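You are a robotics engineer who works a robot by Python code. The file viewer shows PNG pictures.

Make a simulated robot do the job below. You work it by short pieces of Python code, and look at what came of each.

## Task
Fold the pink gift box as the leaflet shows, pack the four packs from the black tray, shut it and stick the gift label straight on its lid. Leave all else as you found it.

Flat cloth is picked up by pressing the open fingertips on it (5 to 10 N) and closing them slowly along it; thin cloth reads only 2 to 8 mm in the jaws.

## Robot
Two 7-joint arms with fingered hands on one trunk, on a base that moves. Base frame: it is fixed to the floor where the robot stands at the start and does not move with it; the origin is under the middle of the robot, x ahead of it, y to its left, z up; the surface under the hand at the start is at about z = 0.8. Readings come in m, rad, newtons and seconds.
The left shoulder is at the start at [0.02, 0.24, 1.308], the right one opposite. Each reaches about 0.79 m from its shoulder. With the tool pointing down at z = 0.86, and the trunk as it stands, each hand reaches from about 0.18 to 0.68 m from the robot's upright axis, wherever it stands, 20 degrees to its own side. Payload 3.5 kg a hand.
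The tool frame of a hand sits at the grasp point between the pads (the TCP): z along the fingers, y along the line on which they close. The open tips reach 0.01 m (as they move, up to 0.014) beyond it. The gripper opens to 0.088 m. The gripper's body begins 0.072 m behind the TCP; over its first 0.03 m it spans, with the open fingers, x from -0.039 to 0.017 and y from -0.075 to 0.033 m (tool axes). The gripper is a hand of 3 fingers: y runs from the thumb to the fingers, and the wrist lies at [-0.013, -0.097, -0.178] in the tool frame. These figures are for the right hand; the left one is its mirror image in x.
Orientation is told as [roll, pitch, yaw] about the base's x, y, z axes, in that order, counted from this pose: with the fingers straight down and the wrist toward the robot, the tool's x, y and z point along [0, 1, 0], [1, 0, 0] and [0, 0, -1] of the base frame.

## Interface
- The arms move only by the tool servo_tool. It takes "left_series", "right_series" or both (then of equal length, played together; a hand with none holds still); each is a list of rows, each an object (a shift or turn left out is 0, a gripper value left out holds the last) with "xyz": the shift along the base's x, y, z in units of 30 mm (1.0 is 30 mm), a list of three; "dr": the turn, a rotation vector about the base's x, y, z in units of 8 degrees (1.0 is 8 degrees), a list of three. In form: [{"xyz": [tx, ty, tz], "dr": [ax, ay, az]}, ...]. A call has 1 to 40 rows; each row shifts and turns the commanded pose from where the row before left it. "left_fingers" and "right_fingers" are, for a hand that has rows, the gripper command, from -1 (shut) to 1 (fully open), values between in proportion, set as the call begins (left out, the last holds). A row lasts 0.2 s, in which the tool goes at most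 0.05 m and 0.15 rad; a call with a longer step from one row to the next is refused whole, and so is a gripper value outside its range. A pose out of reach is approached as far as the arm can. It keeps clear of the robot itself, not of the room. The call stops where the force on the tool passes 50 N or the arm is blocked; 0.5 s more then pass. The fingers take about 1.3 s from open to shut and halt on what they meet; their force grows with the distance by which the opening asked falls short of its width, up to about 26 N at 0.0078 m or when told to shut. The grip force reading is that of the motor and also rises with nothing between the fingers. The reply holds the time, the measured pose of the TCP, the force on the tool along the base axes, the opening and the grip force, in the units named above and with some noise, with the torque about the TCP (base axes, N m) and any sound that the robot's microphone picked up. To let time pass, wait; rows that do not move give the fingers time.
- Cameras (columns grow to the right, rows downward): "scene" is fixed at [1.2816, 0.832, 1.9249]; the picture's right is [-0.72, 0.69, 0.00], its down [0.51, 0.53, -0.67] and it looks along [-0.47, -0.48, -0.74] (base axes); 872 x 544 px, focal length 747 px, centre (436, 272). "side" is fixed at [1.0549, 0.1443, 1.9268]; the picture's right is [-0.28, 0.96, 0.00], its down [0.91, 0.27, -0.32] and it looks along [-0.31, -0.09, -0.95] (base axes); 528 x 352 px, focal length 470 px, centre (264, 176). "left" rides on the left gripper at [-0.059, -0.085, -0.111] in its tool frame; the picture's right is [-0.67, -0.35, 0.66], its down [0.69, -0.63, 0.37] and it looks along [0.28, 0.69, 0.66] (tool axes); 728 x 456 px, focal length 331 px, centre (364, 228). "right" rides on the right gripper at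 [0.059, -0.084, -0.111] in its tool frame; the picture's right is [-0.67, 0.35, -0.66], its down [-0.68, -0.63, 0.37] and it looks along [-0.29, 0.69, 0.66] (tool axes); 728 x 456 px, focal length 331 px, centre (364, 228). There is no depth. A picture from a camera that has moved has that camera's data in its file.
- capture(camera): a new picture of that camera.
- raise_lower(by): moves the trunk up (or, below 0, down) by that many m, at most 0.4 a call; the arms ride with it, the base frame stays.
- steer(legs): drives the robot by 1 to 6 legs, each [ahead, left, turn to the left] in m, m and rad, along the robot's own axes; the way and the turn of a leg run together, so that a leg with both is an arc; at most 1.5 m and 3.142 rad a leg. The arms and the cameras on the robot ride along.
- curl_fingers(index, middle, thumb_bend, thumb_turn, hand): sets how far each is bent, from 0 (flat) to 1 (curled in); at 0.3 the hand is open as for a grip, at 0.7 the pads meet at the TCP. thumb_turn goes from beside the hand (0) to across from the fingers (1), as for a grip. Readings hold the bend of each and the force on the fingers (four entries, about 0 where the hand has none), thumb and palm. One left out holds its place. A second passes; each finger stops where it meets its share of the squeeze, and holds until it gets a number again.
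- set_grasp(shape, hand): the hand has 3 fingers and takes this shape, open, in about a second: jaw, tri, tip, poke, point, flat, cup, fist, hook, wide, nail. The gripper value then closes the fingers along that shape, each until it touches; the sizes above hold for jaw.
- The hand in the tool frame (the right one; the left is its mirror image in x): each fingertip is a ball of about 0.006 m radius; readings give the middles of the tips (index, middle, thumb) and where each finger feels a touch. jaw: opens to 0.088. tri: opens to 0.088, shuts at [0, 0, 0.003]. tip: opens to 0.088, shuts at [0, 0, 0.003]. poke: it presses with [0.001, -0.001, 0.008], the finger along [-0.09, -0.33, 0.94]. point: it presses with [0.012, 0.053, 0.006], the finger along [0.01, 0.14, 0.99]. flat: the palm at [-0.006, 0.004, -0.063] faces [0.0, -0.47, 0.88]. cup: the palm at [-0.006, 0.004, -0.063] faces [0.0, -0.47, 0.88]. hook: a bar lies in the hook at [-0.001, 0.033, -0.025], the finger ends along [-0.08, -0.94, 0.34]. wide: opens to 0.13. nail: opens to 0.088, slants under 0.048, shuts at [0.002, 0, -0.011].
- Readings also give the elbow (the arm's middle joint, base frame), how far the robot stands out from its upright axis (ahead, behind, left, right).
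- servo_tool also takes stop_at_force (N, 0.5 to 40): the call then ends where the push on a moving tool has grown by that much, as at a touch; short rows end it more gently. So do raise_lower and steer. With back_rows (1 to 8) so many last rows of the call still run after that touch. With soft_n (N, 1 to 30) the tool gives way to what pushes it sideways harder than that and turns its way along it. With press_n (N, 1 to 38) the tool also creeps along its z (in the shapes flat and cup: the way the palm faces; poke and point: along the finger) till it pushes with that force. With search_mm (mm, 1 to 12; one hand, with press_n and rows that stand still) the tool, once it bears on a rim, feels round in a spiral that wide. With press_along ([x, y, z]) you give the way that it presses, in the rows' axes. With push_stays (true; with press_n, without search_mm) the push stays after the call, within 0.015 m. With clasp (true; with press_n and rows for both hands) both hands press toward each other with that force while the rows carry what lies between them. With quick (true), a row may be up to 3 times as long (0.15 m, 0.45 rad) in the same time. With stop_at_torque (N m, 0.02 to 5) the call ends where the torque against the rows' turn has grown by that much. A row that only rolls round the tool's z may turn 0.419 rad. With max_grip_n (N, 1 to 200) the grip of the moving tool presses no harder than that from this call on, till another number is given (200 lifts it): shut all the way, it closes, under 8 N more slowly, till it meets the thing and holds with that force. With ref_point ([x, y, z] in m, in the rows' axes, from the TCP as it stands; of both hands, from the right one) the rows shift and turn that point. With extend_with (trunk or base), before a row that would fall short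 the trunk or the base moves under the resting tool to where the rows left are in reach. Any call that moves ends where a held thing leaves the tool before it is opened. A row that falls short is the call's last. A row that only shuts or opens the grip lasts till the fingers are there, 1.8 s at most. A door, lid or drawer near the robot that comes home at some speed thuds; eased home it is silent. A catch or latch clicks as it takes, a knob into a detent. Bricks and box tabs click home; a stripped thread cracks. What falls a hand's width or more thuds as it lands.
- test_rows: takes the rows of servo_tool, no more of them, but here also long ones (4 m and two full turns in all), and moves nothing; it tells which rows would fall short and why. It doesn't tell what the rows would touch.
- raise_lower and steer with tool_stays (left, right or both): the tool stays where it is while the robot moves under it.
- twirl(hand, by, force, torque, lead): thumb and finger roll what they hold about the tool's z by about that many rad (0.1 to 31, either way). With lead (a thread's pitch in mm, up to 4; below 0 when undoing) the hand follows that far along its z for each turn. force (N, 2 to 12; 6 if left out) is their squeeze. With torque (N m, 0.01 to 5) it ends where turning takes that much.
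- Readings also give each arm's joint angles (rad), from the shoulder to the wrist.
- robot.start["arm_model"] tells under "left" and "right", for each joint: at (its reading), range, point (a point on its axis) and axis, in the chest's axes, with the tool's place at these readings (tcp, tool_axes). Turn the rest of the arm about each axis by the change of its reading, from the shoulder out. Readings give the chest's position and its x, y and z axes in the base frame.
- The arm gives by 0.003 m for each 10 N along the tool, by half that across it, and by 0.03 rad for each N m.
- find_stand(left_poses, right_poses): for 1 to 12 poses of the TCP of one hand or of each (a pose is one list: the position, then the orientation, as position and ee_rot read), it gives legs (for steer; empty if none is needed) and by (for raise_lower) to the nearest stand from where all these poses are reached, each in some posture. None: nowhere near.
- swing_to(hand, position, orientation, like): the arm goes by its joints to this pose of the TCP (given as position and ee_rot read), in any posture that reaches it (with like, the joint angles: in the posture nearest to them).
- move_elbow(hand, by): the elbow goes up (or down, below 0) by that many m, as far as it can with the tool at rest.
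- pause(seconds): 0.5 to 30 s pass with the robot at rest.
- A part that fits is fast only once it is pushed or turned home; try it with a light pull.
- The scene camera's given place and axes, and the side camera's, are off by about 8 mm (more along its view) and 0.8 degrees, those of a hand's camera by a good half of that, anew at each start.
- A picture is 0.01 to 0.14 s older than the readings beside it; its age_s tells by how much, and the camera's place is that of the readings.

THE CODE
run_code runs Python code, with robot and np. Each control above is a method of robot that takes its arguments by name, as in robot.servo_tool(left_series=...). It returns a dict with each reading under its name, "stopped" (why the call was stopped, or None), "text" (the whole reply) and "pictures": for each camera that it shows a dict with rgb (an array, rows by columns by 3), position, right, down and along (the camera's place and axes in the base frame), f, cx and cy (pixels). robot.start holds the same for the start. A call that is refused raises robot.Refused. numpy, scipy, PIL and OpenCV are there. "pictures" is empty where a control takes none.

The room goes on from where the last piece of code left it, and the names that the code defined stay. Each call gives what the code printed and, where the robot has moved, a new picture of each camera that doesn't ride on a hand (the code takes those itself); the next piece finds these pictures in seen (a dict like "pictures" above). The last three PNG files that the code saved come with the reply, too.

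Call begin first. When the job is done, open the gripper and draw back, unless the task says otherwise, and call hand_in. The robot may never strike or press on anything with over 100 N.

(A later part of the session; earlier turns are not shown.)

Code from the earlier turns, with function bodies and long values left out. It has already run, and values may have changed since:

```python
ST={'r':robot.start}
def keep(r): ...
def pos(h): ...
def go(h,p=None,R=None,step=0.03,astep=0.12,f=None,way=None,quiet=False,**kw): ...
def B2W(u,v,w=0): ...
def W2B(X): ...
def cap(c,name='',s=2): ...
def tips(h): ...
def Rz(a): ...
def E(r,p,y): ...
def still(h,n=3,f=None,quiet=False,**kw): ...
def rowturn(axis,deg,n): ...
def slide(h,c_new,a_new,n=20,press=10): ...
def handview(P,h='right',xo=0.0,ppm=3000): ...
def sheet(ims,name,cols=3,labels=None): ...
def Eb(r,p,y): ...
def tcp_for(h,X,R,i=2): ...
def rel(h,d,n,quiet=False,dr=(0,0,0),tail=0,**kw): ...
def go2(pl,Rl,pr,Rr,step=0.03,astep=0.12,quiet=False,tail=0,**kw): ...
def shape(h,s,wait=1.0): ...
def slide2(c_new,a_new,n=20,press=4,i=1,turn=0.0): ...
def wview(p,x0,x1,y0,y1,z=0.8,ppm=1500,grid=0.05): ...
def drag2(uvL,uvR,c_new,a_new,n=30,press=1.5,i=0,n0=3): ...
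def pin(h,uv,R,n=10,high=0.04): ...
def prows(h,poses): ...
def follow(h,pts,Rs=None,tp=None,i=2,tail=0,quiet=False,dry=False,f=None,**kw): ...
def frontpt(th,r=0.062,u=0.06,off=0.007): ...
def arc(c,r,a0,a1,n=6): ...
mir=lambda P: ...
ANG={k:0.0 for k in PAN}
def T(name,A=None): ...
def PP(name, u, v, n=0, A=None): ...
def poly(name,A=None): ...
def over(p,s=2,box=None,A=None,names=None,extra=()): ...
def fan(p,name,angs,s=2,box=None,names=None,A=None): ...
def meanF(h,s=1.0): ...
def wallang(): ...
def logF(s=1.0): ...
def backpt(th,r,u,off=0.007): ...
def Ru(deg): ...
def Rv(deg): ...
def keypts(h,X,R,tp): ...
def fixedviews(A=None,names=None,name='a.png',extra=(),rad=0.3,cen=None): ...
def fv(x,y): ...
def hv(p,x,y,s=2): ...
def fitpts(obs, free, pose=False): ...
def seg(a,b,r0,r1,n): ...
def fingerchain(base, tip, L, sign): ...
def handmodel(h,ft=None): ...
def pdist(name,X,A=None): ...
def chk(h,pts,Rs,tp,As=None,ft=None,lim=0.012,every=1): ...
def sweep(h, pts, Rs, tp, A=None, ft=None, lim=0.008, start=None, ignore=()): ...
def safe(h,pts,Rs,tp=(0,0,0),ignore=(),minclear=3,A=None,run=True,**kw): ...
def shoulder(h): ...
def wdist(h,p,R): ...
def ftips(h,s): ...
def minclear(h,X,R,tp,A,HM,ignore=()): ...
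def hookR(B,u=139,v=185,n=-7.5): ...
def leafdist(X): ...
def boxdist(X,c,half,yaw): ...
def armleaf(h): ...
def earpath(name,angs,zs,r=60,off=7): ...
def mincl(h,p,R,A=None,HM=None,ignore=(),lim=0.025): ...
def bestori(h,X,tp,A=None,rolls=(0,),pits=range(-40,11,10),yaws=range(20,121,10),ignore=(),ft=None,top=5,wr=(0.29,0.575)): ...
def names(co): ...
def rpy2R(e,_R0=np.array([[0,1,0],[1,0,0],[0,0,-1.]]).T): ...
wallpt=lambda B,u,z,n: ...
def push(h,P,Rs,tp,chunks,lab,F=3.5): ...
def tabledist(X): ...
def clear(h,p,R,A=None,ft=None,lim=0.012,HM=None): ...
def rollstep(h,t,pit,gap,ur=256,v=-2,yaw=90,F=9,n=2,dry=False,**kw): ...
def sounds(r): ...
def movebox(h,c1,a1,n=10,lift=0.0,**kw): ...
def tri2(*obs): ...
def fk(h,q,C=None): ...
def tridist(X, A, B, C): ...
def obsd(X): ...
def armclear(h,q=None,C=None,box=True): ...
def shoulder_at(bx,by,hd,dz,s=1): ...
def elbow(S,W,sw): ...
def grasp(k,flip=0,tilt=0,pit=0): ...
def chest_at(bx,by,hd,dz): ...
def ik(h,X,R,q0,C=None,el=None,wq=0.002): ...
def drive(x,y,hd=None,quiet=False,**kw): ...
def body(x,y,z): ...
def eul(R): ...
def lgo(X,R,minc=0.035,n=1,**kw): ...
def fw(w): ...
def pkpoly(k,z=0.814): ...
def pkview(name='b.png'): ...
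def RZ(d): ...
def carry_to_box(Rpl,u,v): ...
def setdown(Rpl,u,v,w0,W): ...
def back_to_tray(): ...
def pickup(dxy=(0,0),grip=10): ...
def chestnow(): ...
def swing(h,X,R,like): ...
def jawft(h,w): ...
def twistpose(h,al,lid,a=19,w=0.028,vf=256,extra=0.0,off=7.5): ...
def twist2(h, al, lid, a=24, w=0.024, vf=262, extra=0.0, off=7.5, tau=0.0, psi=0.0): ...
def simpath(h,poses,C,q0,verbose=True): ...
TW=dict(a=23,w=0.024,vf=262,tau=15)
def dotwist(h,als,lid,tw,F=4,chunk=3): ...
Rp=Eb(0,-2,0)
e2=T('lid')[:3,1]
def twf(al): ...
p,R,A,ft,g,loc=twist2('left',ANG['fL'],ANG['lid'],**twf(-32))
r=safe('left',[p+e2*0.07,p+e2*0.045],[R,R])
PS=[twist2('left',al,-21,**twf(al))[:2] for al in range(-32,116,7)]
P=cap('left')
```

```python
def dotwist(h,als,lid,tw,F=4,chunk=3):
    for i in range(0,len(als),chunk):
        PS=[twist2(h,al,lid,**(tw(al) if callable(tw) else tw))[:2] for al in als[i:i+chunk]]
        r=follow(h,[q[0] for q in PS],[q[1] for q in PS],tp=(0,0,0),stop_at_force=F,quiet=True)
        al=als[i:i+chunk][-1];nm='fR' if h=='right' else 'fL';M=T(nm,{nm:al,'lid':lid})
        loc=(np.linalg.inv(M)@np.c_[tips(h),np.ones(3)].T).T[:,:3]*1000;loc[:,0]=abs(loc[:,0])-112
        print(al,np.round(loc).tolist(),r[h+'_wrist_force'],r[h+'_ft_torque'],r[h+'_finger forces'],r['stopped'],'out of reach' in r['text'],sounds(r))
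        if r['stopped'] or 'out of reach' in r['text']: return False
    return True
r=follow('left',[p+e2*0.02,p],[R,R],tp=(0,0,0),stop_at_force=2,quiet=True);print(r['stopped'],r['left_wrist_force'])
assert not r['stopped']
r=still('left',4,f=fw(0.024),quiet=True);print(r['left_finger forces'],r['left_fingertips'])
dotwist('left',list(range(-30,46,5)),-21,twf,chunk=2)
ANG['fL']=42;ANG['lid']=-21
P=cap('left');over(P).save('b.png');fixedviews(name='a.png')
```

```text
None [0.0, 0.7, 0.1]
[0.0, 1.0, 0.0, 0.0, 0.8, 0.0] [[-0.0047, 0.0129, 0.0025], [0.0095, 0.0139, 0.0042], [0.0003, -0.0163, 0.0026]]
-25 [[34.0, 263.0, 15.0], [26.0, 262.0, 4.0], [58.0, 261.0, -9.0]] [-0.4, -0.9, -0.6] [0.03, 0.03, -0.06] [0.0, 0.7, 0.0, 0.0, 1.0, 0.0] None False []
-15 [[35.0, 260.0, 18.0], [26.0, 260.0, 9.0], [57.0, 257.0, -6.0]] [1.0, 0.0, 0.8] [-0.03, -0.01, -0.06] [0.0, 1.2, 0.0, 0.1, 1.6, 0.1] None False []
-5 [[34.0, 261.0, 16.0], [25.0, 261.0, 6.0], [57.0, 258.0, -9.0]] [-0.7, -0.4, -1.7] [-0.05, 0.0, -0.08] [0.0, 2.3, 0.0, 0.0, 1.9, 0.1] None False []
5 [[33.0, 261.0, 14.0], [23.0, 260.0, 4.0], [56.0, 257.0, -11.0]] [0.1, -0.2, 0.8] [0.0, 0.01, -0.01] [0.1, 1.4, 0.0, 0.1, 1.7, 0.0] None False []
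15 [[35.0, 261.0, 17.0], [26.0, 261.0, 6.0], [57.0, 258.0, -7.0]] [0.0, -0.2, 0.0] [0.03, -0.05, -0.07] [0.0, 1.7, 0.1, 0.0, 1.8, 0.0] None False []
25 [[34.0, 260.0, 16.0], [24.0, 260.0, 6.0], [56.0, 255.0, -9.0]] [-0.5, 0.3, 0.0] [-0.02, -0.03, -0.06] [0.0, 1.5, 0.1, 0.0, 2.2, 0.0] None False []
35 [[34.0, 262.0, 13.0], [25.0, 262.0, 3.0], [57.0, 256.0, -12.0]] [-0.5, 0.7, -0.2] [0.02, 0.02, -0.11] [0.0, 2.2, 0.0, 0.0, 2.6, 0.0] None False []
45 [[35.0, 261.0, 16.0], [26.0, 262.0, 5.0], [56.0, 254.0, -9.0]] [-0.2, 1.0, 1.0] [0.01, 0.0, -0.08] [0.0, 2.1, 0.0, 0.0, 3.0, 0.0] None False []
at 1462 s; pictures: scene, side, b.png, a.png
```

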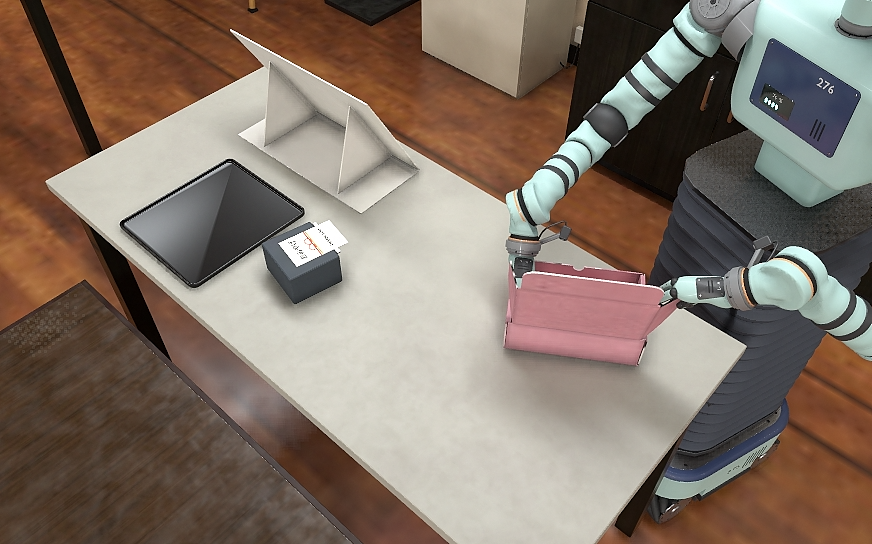

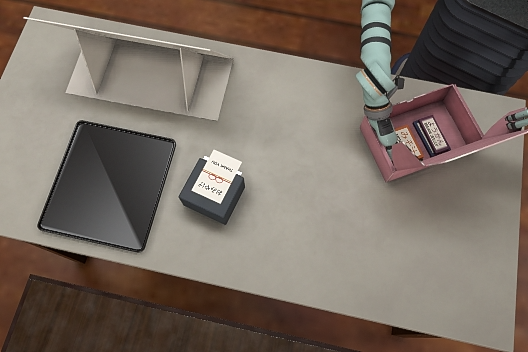

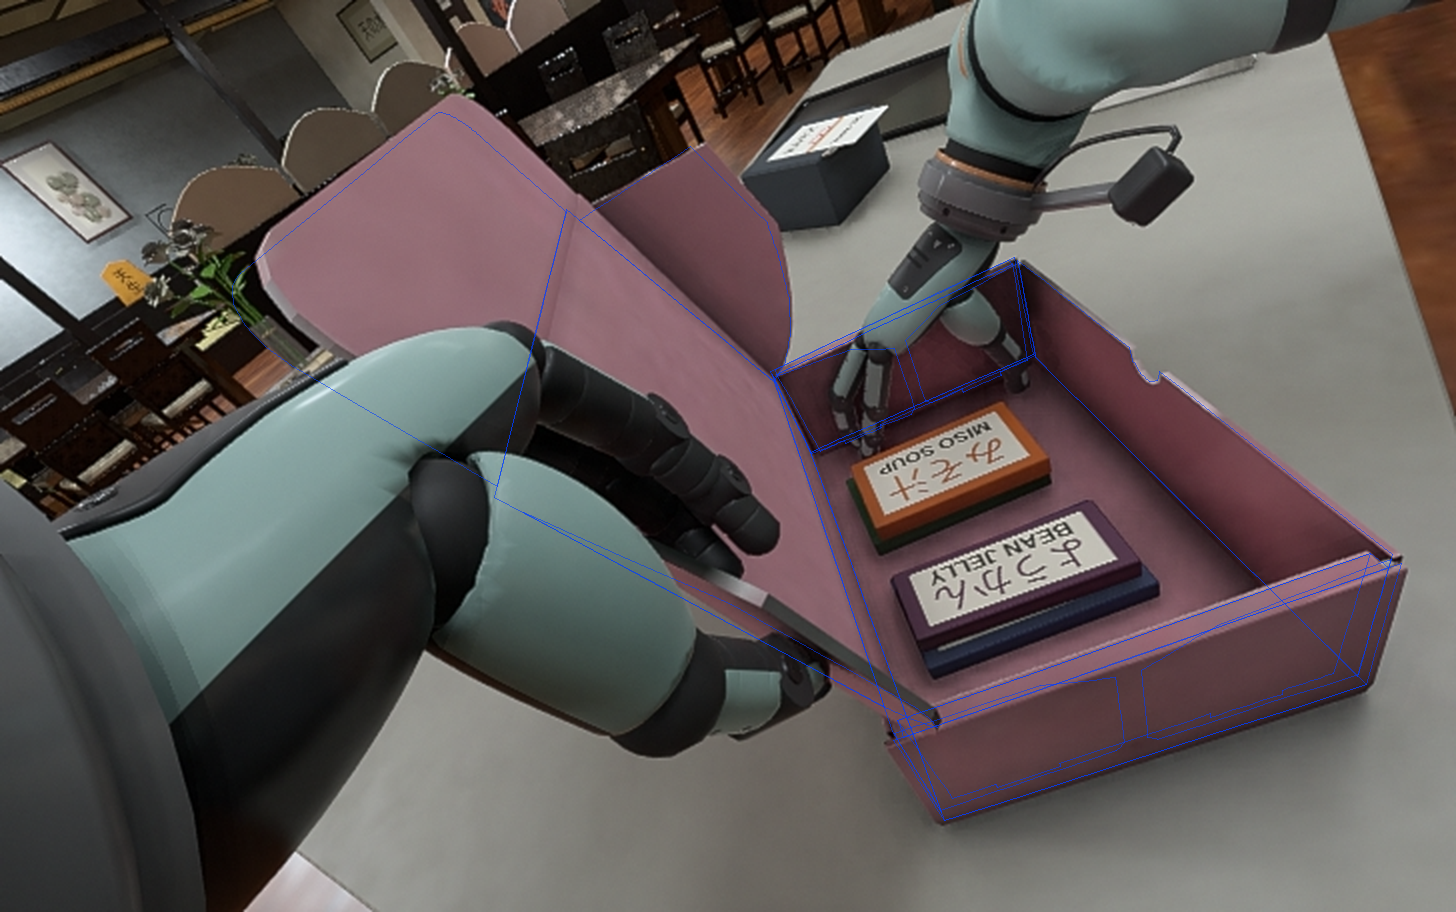

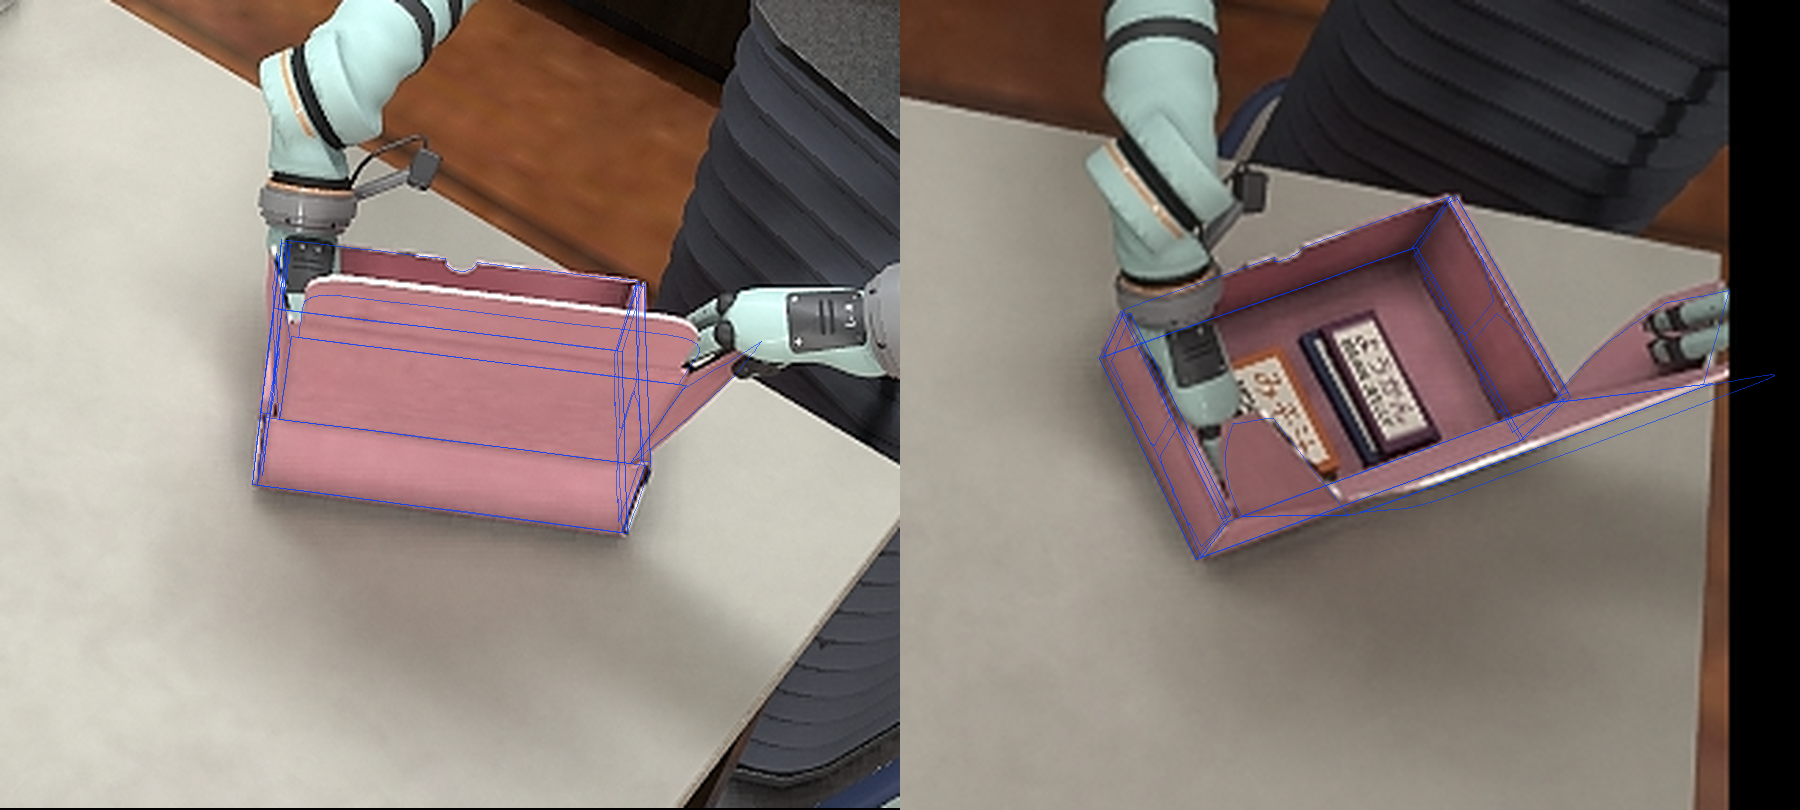

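```python
ok=dotwist('left',list(range(50,111,5)),-21,twf,chunk=2)
ANG['fL']=110
print(ST['r']['left_joint angles'],armclear('left'))
P=cap('left');over(P).save('b.png');fixedviews(name='a.png')
```

```text
55 [[34.0, 259.0, 17.0], [26.0, 260.0, 7.0], [56.0, 252.0, -8.0]] [-0.5, 2.0, 0.0] [0.0, 0.0, -0.03] [0.1, 0.7, 0.1, 0.0, 2.3, 0.0] None False []
65 [[34.0, 260.0, 16.0], [25.0, 260.0, 6.0], [56.0, 252.0, -10.0]] [-0.6, 1.3, -0.9] [0.01, -0.05, -0.03] [0.1, 0.8, 0.0, 0.0, 2.4, 0.0] None False []
75 [[34.0, 259.0, 14.0], [24.0, 258.0, 5.0], [55.0, 251.0, -12.0]] [-1.1, 0.8, -1.9] [-0.01, -0.03, -0.05] [0.0, 0.8, 0.0, 0.1, 2.4, 0.0] None False []
85 [[32.0, 263.0, 18.0], [23.0, 265.0, 8.0], [57.0, 255.0, -8.0]] [-0.7, 1.2, 0.3] [-0.02, -0.03, -0.02] [0.0, 0.5, 0.0, 0.0, 1.7, 0.1] stopped in row 2 (left hand): the held thing left the tool; the commanded pose is now the measured one False []
[0.415, 0.23, -0.398, 2.231, 0.929, -2.278, 1.688] (0.079, 'box')
at 1470 s; pictures: scene, side, b.png, a.png
```

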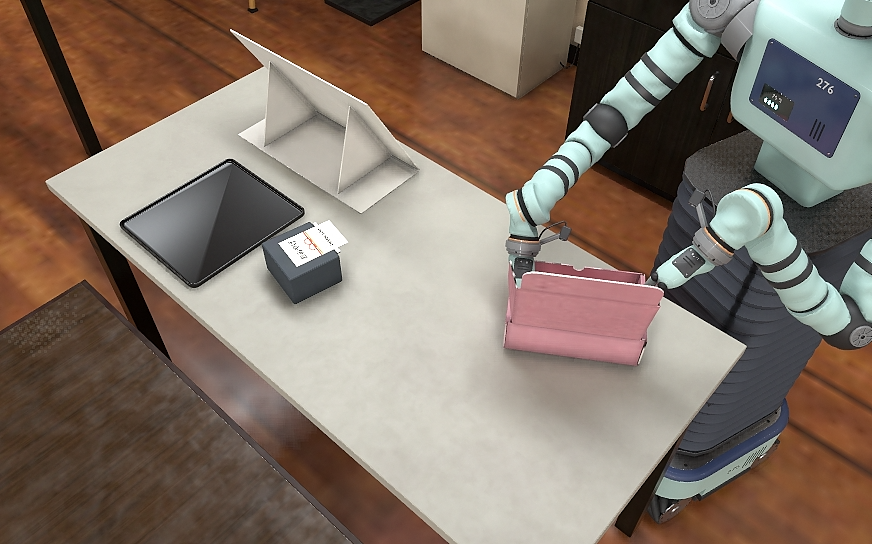

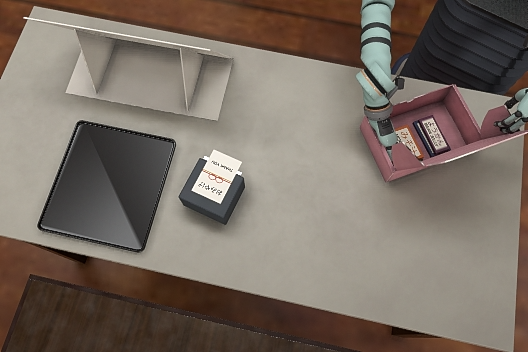

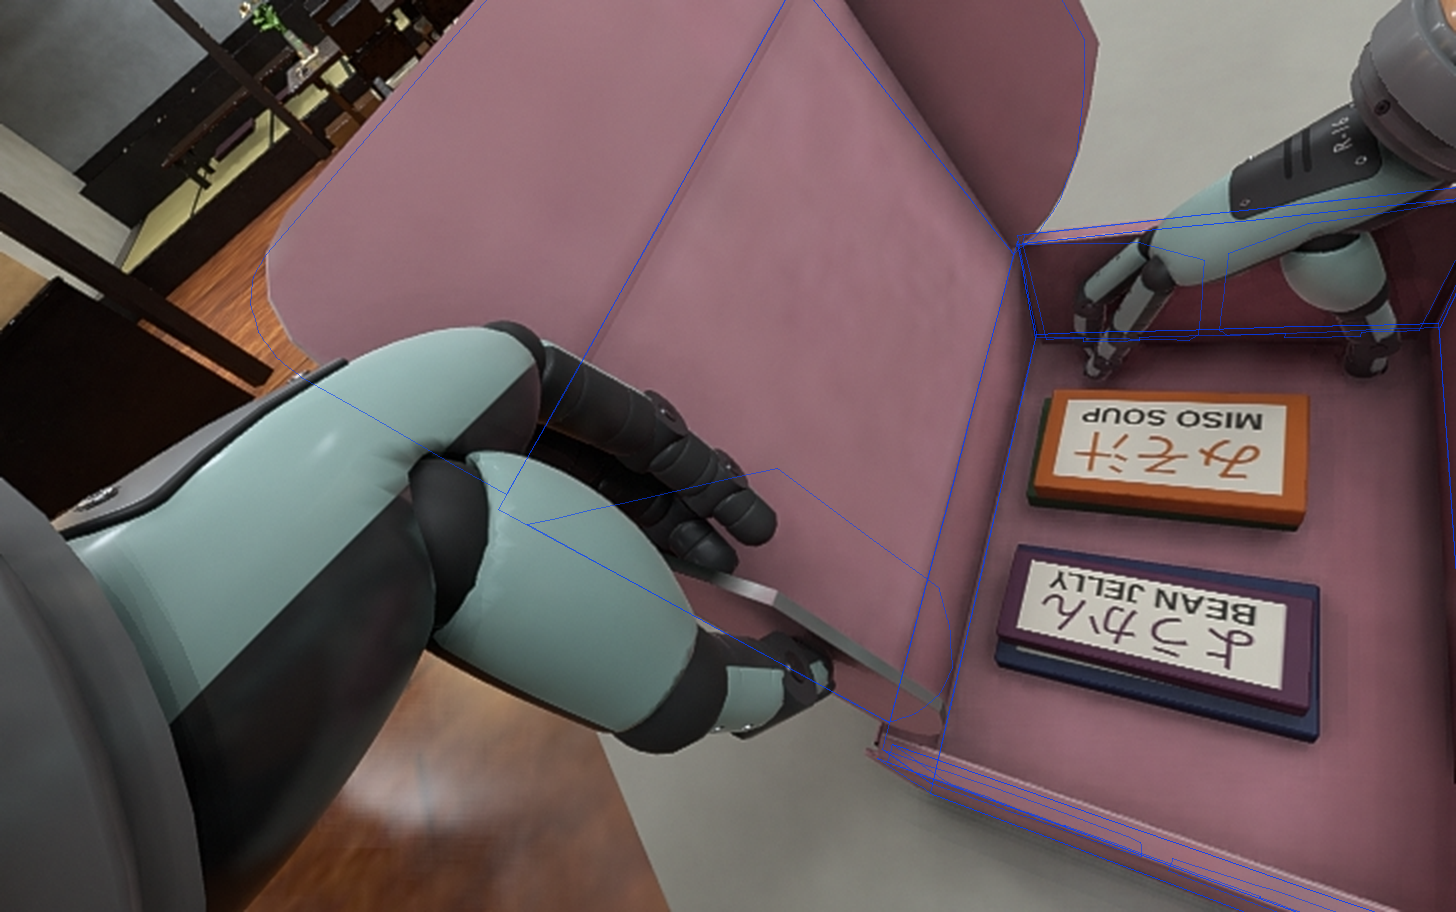

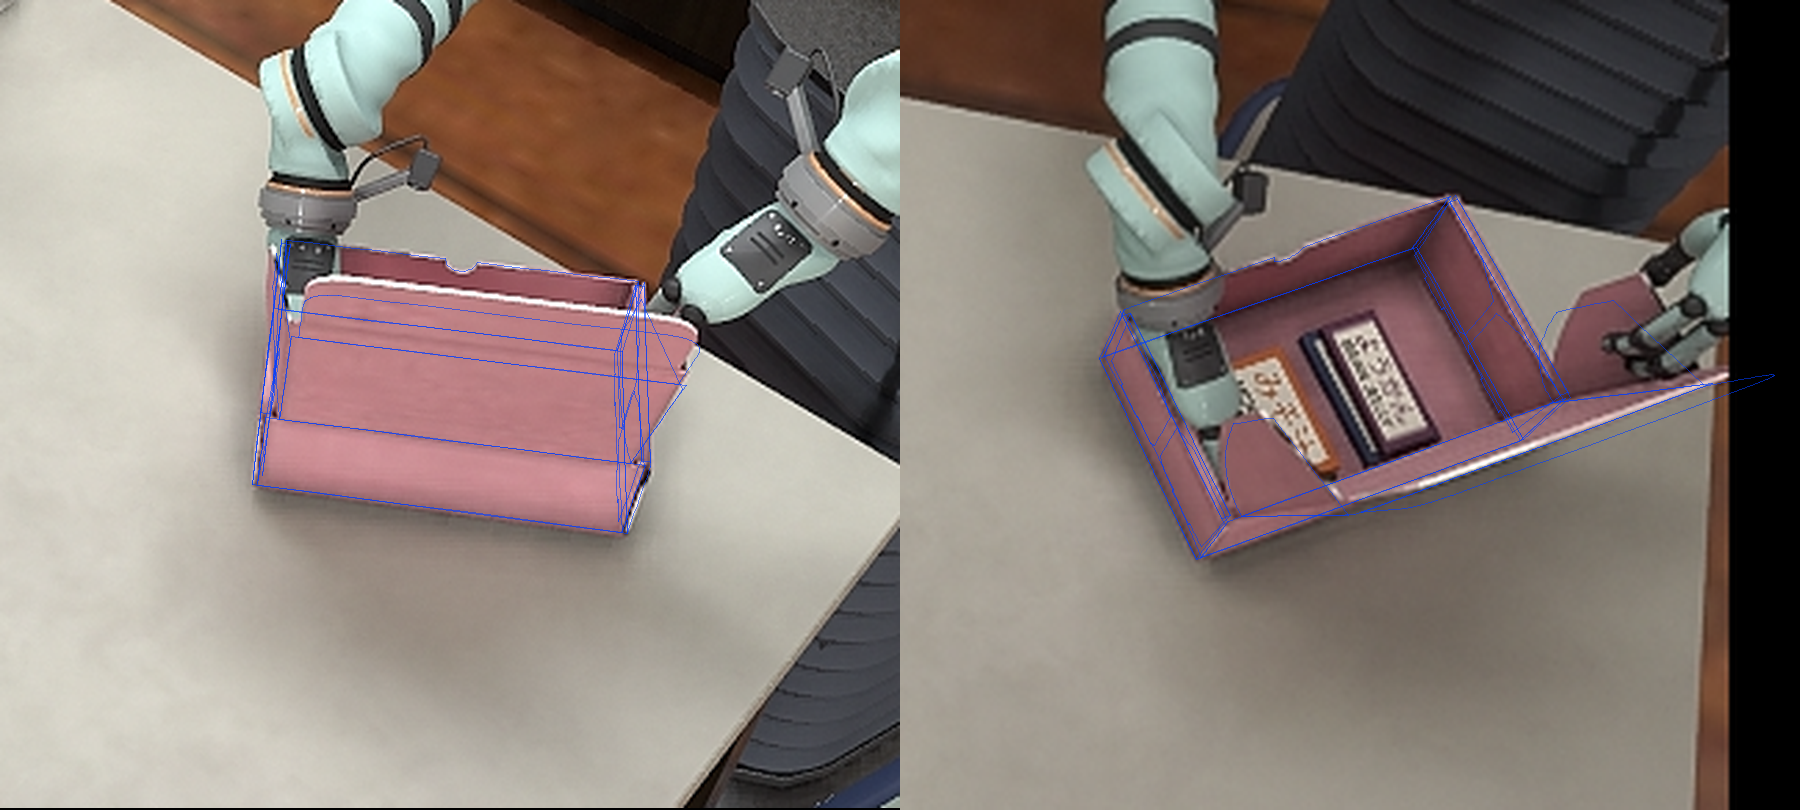

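```python
ok=dotwist('left',list(range(90,111,5)),-21,twf,chunk=1)
print(ST['r']['left_joint angles'],armclear('left'))
P=cap('left');over(P).save('b.png');fixedviews(name='a.png')
```

```text
90 [[33.0, 261.0, 20.0], [24.0, 263.0, 9.0], [55.0, 253.0, -7.0]] [-2.0, 0.9, -1.1] [0.01, 0.02, -0.01] [0.0, 0.1, 0.1, 0.0, 1.4, 0.0] None False []
95 [[32.0, 259.0, 17.0], [23.0, 261.0, 6.0], [56.0, 252.0, -10.0]] [-0.8, 1.2, -0.3] [0.04, -0.03, -0.02] [0.1, 0.5, 0.1, 0.0, 1.2, 0.1] None False []
100 [[32.0, 258.0, 20.0], [23.0, 260.0, 9.0], [56.0, 251.0, -7.0]] [0.0, 0.9, 0.0] [-0.01, -0.04, 0.0] [0.0, 0.2, 0.1, 0.0, 1.2, 0.0] None False []
105 [[33.0, 261.0, 18.0], [24.0, 263.0, 7.0], [58.0, 254.0, -9.0]] [0.0, 1.1, -0.3] [0.02, -0.03, -0.02] [0.0, 0.0, 0.0, 0.0, 1.2, 0.0] None False []
110 [[32.0, 261.0, 19.0], [22.0, 262.0, 8.0], [56.0, 254.0, -8.0]] [-0.6, 1.8, 0.2] [0.0, 0.02, -0.02] [0.1, 0.3, 0.1, 0.1, 1.5, 0.1] None False []
[0.52, -0.021, -0.393, 2.018, 0.962, -2.845, 2.239] (0.073, 'box')
at 1478 s; pictures: scene, side, b.png, a.png
```

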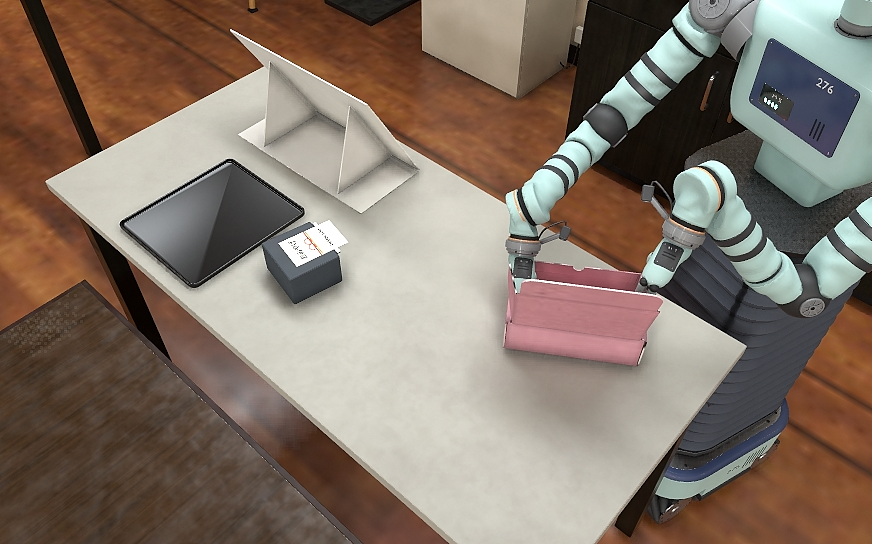

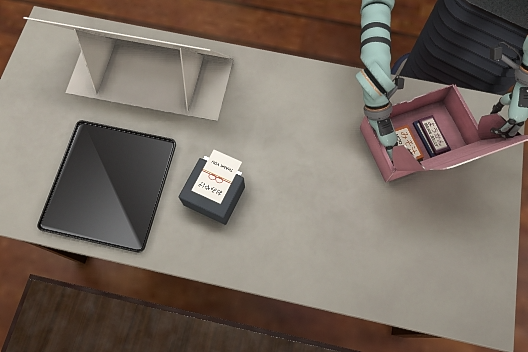

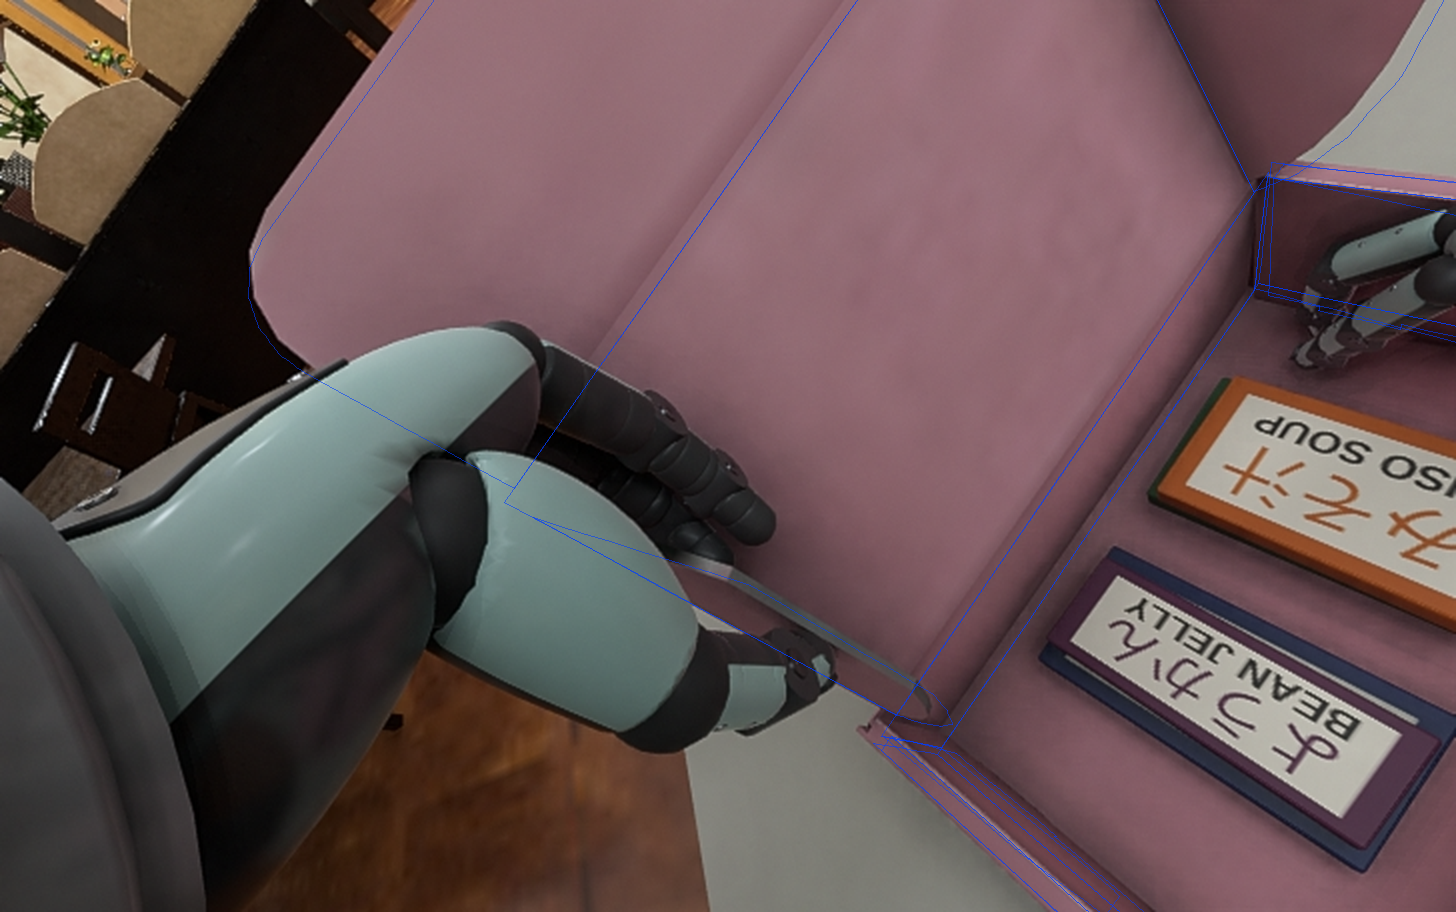

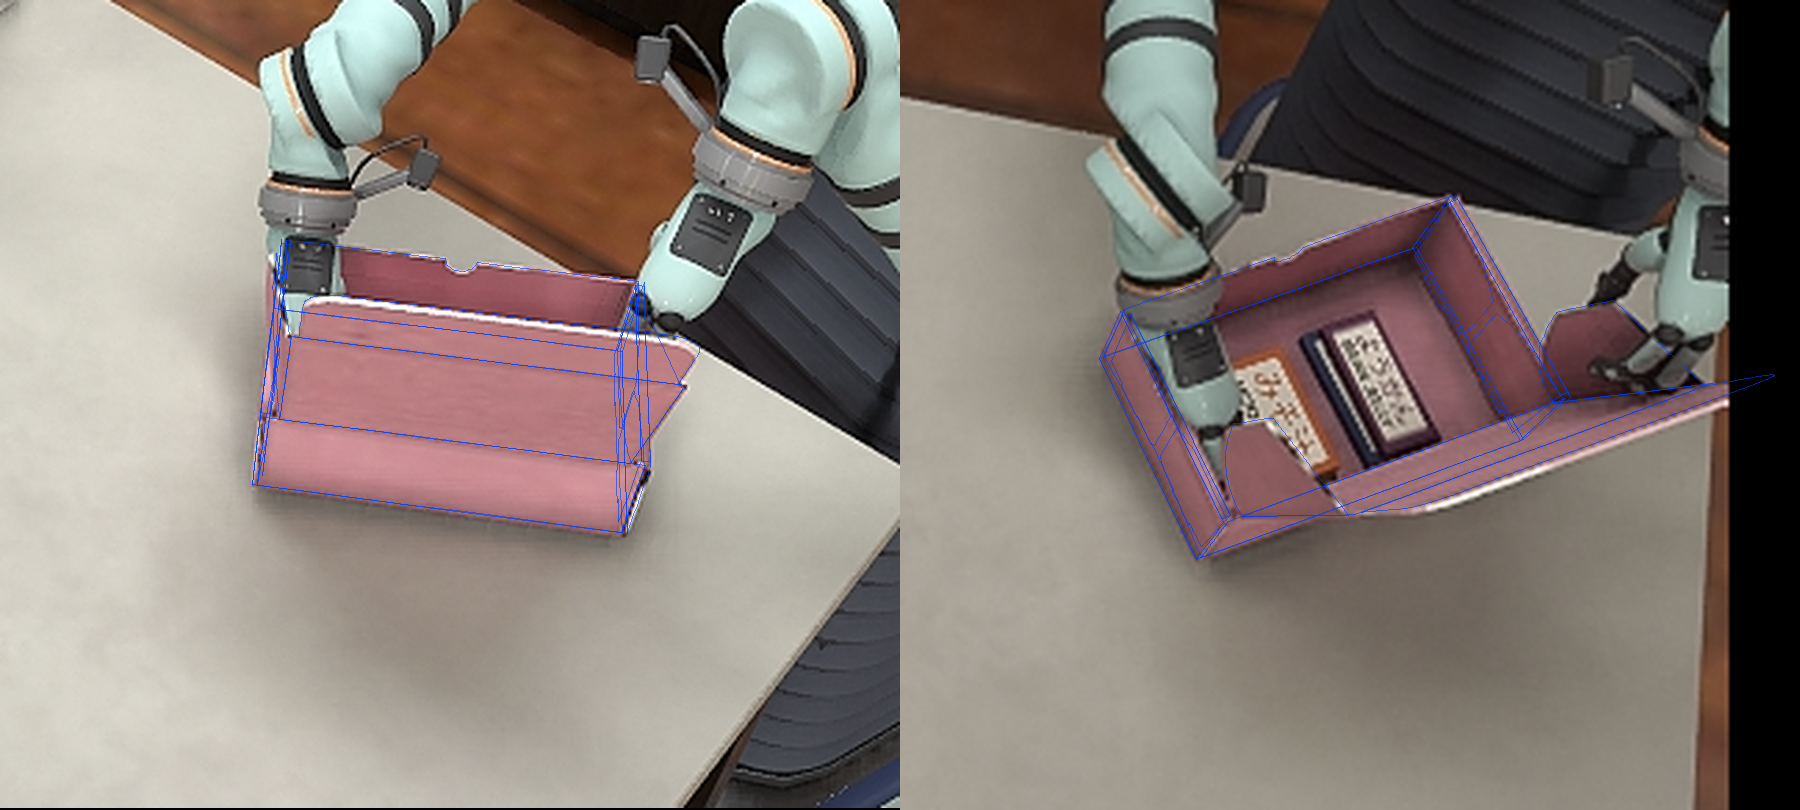

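```python
ok=dotwist('left',[104,97,90,85,80],-21,twf,chunk=1)
r=still('left',4,f=fw(0.042),quiet=True);print(r['left_finger forces'])
e2=T('lid')[:3,1];nn=T('lid')[:3,2]
r=rel('left',e2*0.06+nn*0.008,6,stop_at_force=2.5)
r=rel('left',nn*0.05+[0,0,0.02],3,stop_at_force=2.5,quiet=True)
ANG['fL']=82;ANG['lid']=-20
P=cap('left');over(P).save('b.png');fixedviews(name='a.png')
```

```text
104 [[31.0, 260.0, 18.0], [21.0, 261.0, 6.0], [56.0, 251.0, -8.0]] [-1.0, 0.0, -0.2] [-0.02, 0.0, -0.01] [0.0, 0.0, 0.0, 0.1, 0.7, 0.0] None False []
97 [[31.0, 261.0, 20.0], [22.0, 262.0, 8.0], [55.0, 253.0, -6.0]] [-0.1, 0.7, -0.8] [-0.01, 0.0, 0.0] [0.0, 0.0, 0.0, 0.0, 0.5, 0.0] None False []
90 [[33.0, 259.0, 19.0], [23.0, 261.0, 7.0], [57.0, 252.0, -7.0]] [-0.8, -0.1, 0.5] [0.04, 0.01, 0.0] [0.0, 0.0, 0.0, 0.0, 0.6, 0.0] None False []
85 [[34.0, 263.0, 15.0], [24.0, 264.0, 3.0], [58.0, 255.0, -11.0]] [0.3, -0.8, -0.6] [0.0, -0.02, -0.01] [0.0, 0.6, 0.0, 0.1, 0.4, 0.0] None False []
80 [[30.0, 259.0, 20.0], [21.0, 261.0, 8.0], [54.0, 252.0, -6.0]] [0.0, 0.5, 0.3] [-0.01, 0.02, -0.05] [0.0, 0.0, 0.0, 0.1, 0.4, 0.0] None False []
[0.1, 0.1, 0.0, 0.0, 0.0, 0.1]
left p [0.481  0.5287 1.0479] e [-15.3  -1.4  -9.9] F [0.4, -1.0, -0.7] w 0.0391 ff [0.0, 0.1, 0.0, 0.1, 0.0, 0.0]
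  >> right_still pressing with: 16
  >> right_touch: [-, [-0.008, 0.0515, 0.0093], [0.0029, -0.0534, 0.0063]]
  >> stops so far: 1, the hardest at 52 N
t 1488.8 stopped None
   tips [[-91.6, 104.2, 245.6], [-102.8, 113.8, 243.5], [-135.5, 70.5, 243.6]]
at 1493 s; pictures: scene, side, b.png, a.png
```

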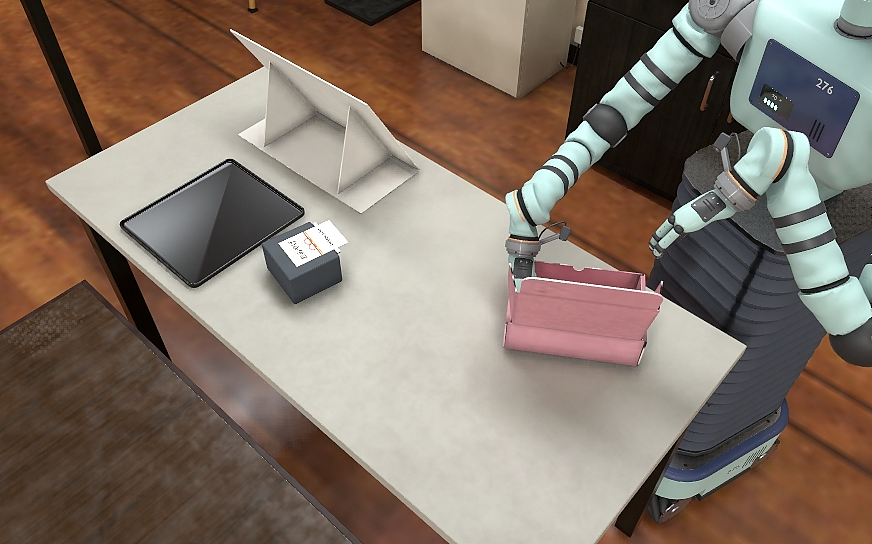

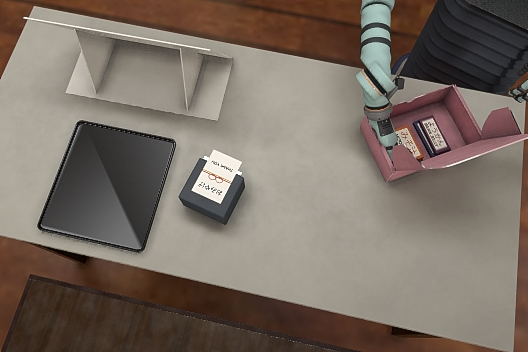

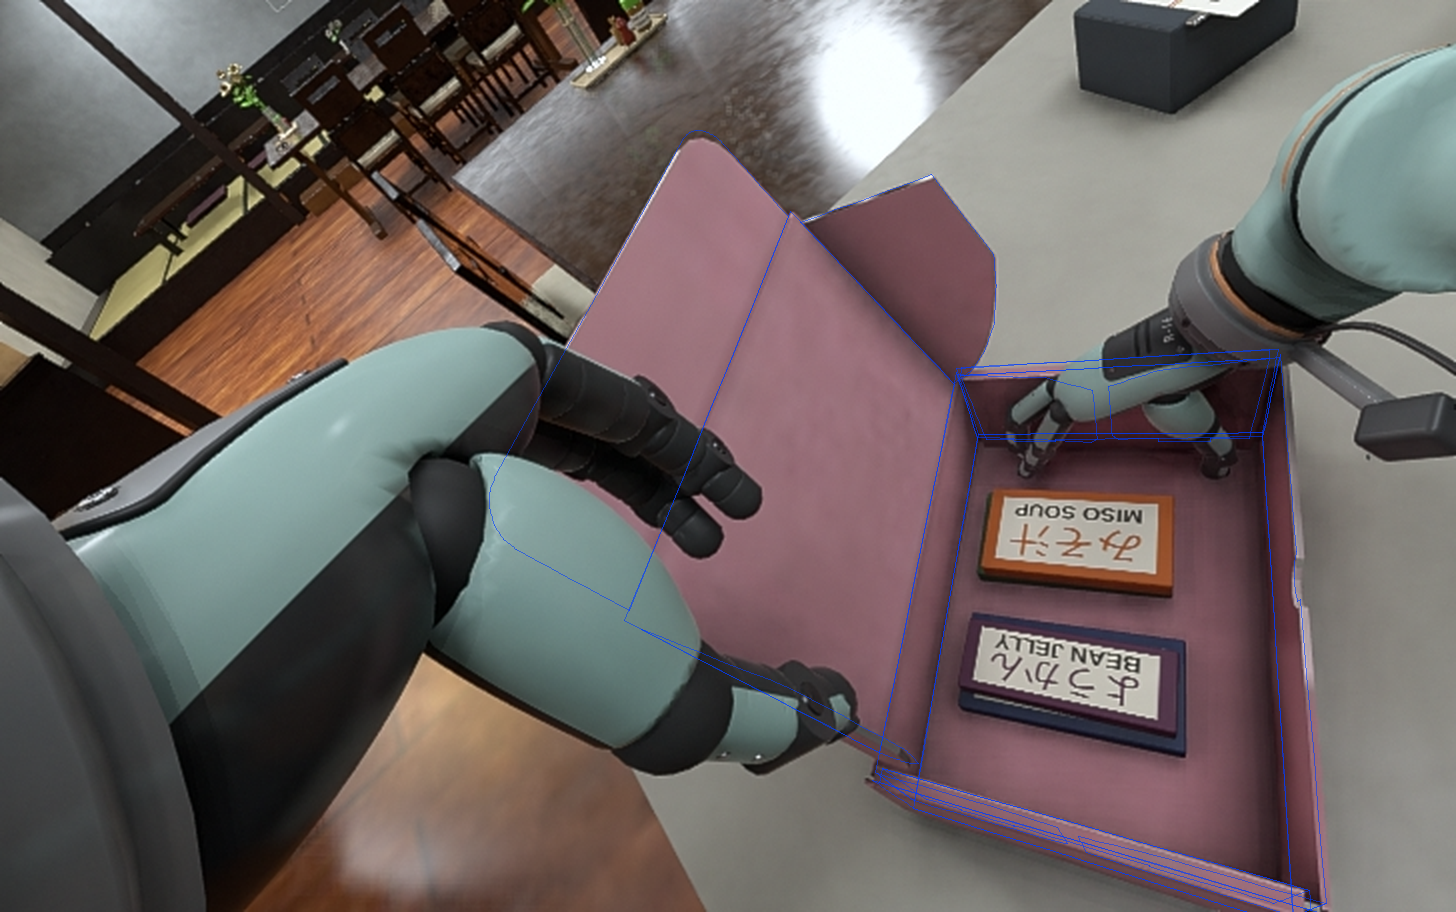

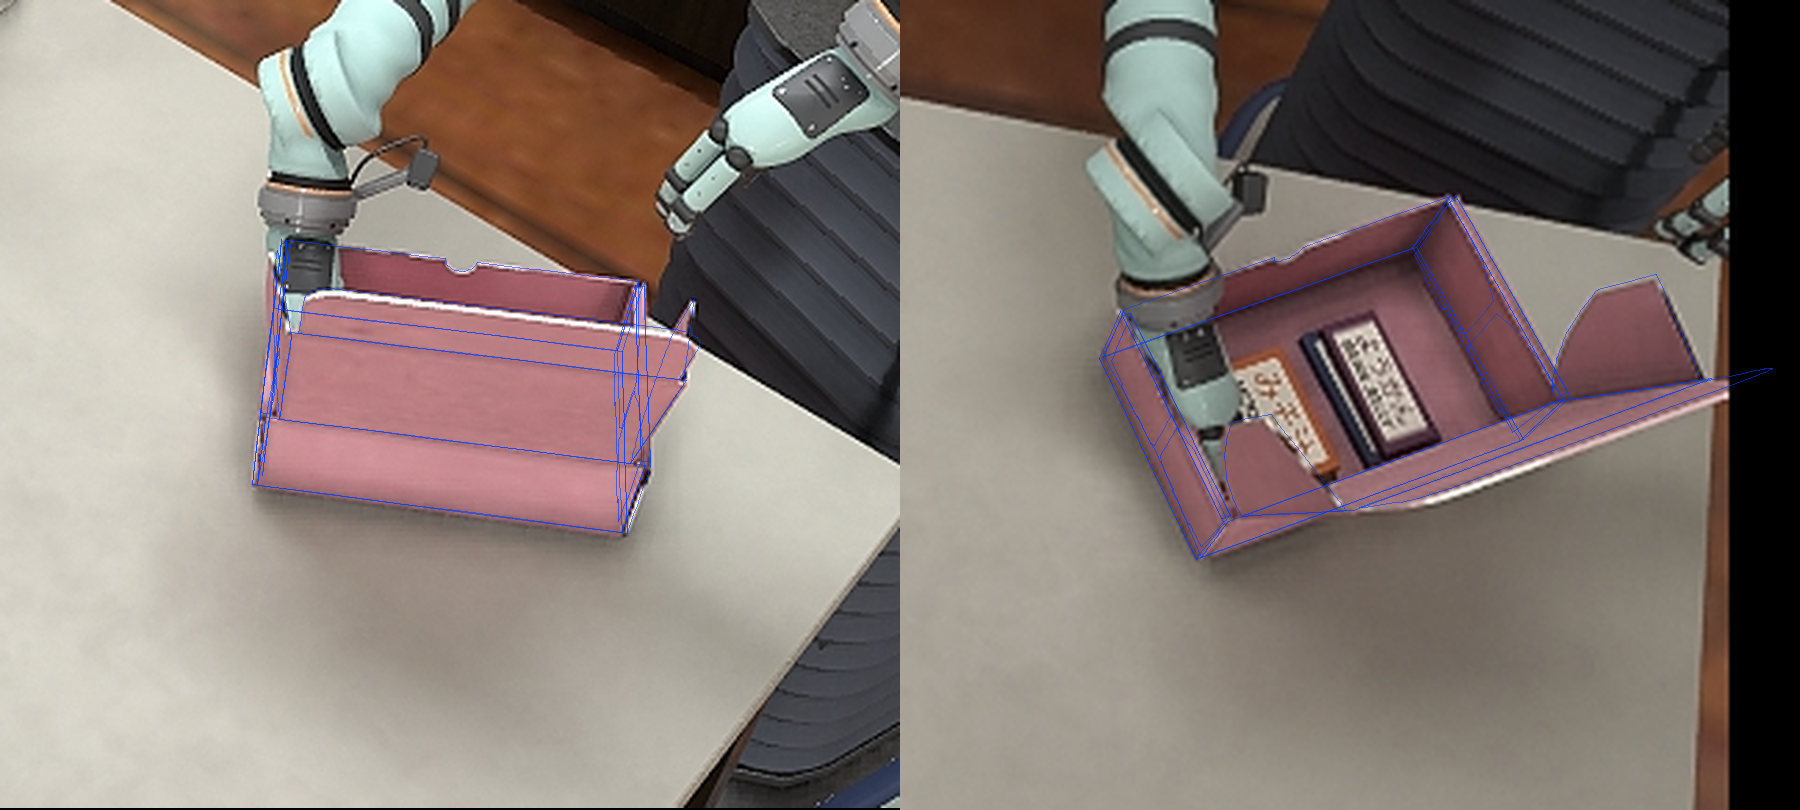

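```python
r=rel('right',[0,0,0.03],3,quiet=True);r=rel('right',[0,0,0.075],4,quiet=True,stop_at_force=4);print(r['stopped'])
safe('right',[B2W(0.091,-0.07,0.14),B2W(0.13,-0.14,0.17)],[Rp,Eb(0,-2,-15)],quiet=True)
CURL={}
for b in (0.6,0.7,0.8,0.9,1.0):
    r=keep(robot.curl_fingers(index=b,middle=b,thumb_bend=0.3,hand='right'));CURL[b]=np.array(r['right_fingertips'])*1000
    print(b,r['right_bend'],np.round(CURL[b],1).tolist(),r['right_finger forces'])
P=cap('right');over(P).save('b.png')
```

```text
None
4 every row is in reach
0.6 [0.6, 0.6, 0.34, 0.97] [[4.6, 17.2, 1.8], [-9.1, 18.1, 3.5], [0.2, -49.8, 1.7]] [0.0, 0.1, 0.0, 0.0, 0.1, 0.0]
0.7 [0.69, 0.7, 0.34, 0.97] [[4.8, 5.9, 3.5], [-9.2, 6.2, 4.0], [0.2, -49.8, 1.7]] [0.0, 0.0, 0.1, 0.0, 0.0, 0.0]
0.8 [0.78, 0.8, 0.34, 0.98] [[4.0, -8.0, -7.3], [-8.1, -8.2, -12.5], [0.2, -49.8, 1.7]] [0.0, 0.0, 0.2, 0.0, 0.0, 0.0]
0.9 [0.87, 0.9, 0.33, 0.99] [[2.6, -14.0, -27.4], [-7.4, -11.1, -32.2], [0.2, -49.8, 1.7]] [0.0, 0.1, 0.0, 0.0, 0.0, 0.0]
1.0 [0.98, 1.0, 0.33, 0.99] [[3.6, -8.4, -44.8], [-8.2, -5.1, -48.7], [0.2, -49.8, 1.7]] [0.0, 0.1, 0.0, 0.1, 0.1, 0.0]
at 1508 s; pictures: scene, side, b.png
```

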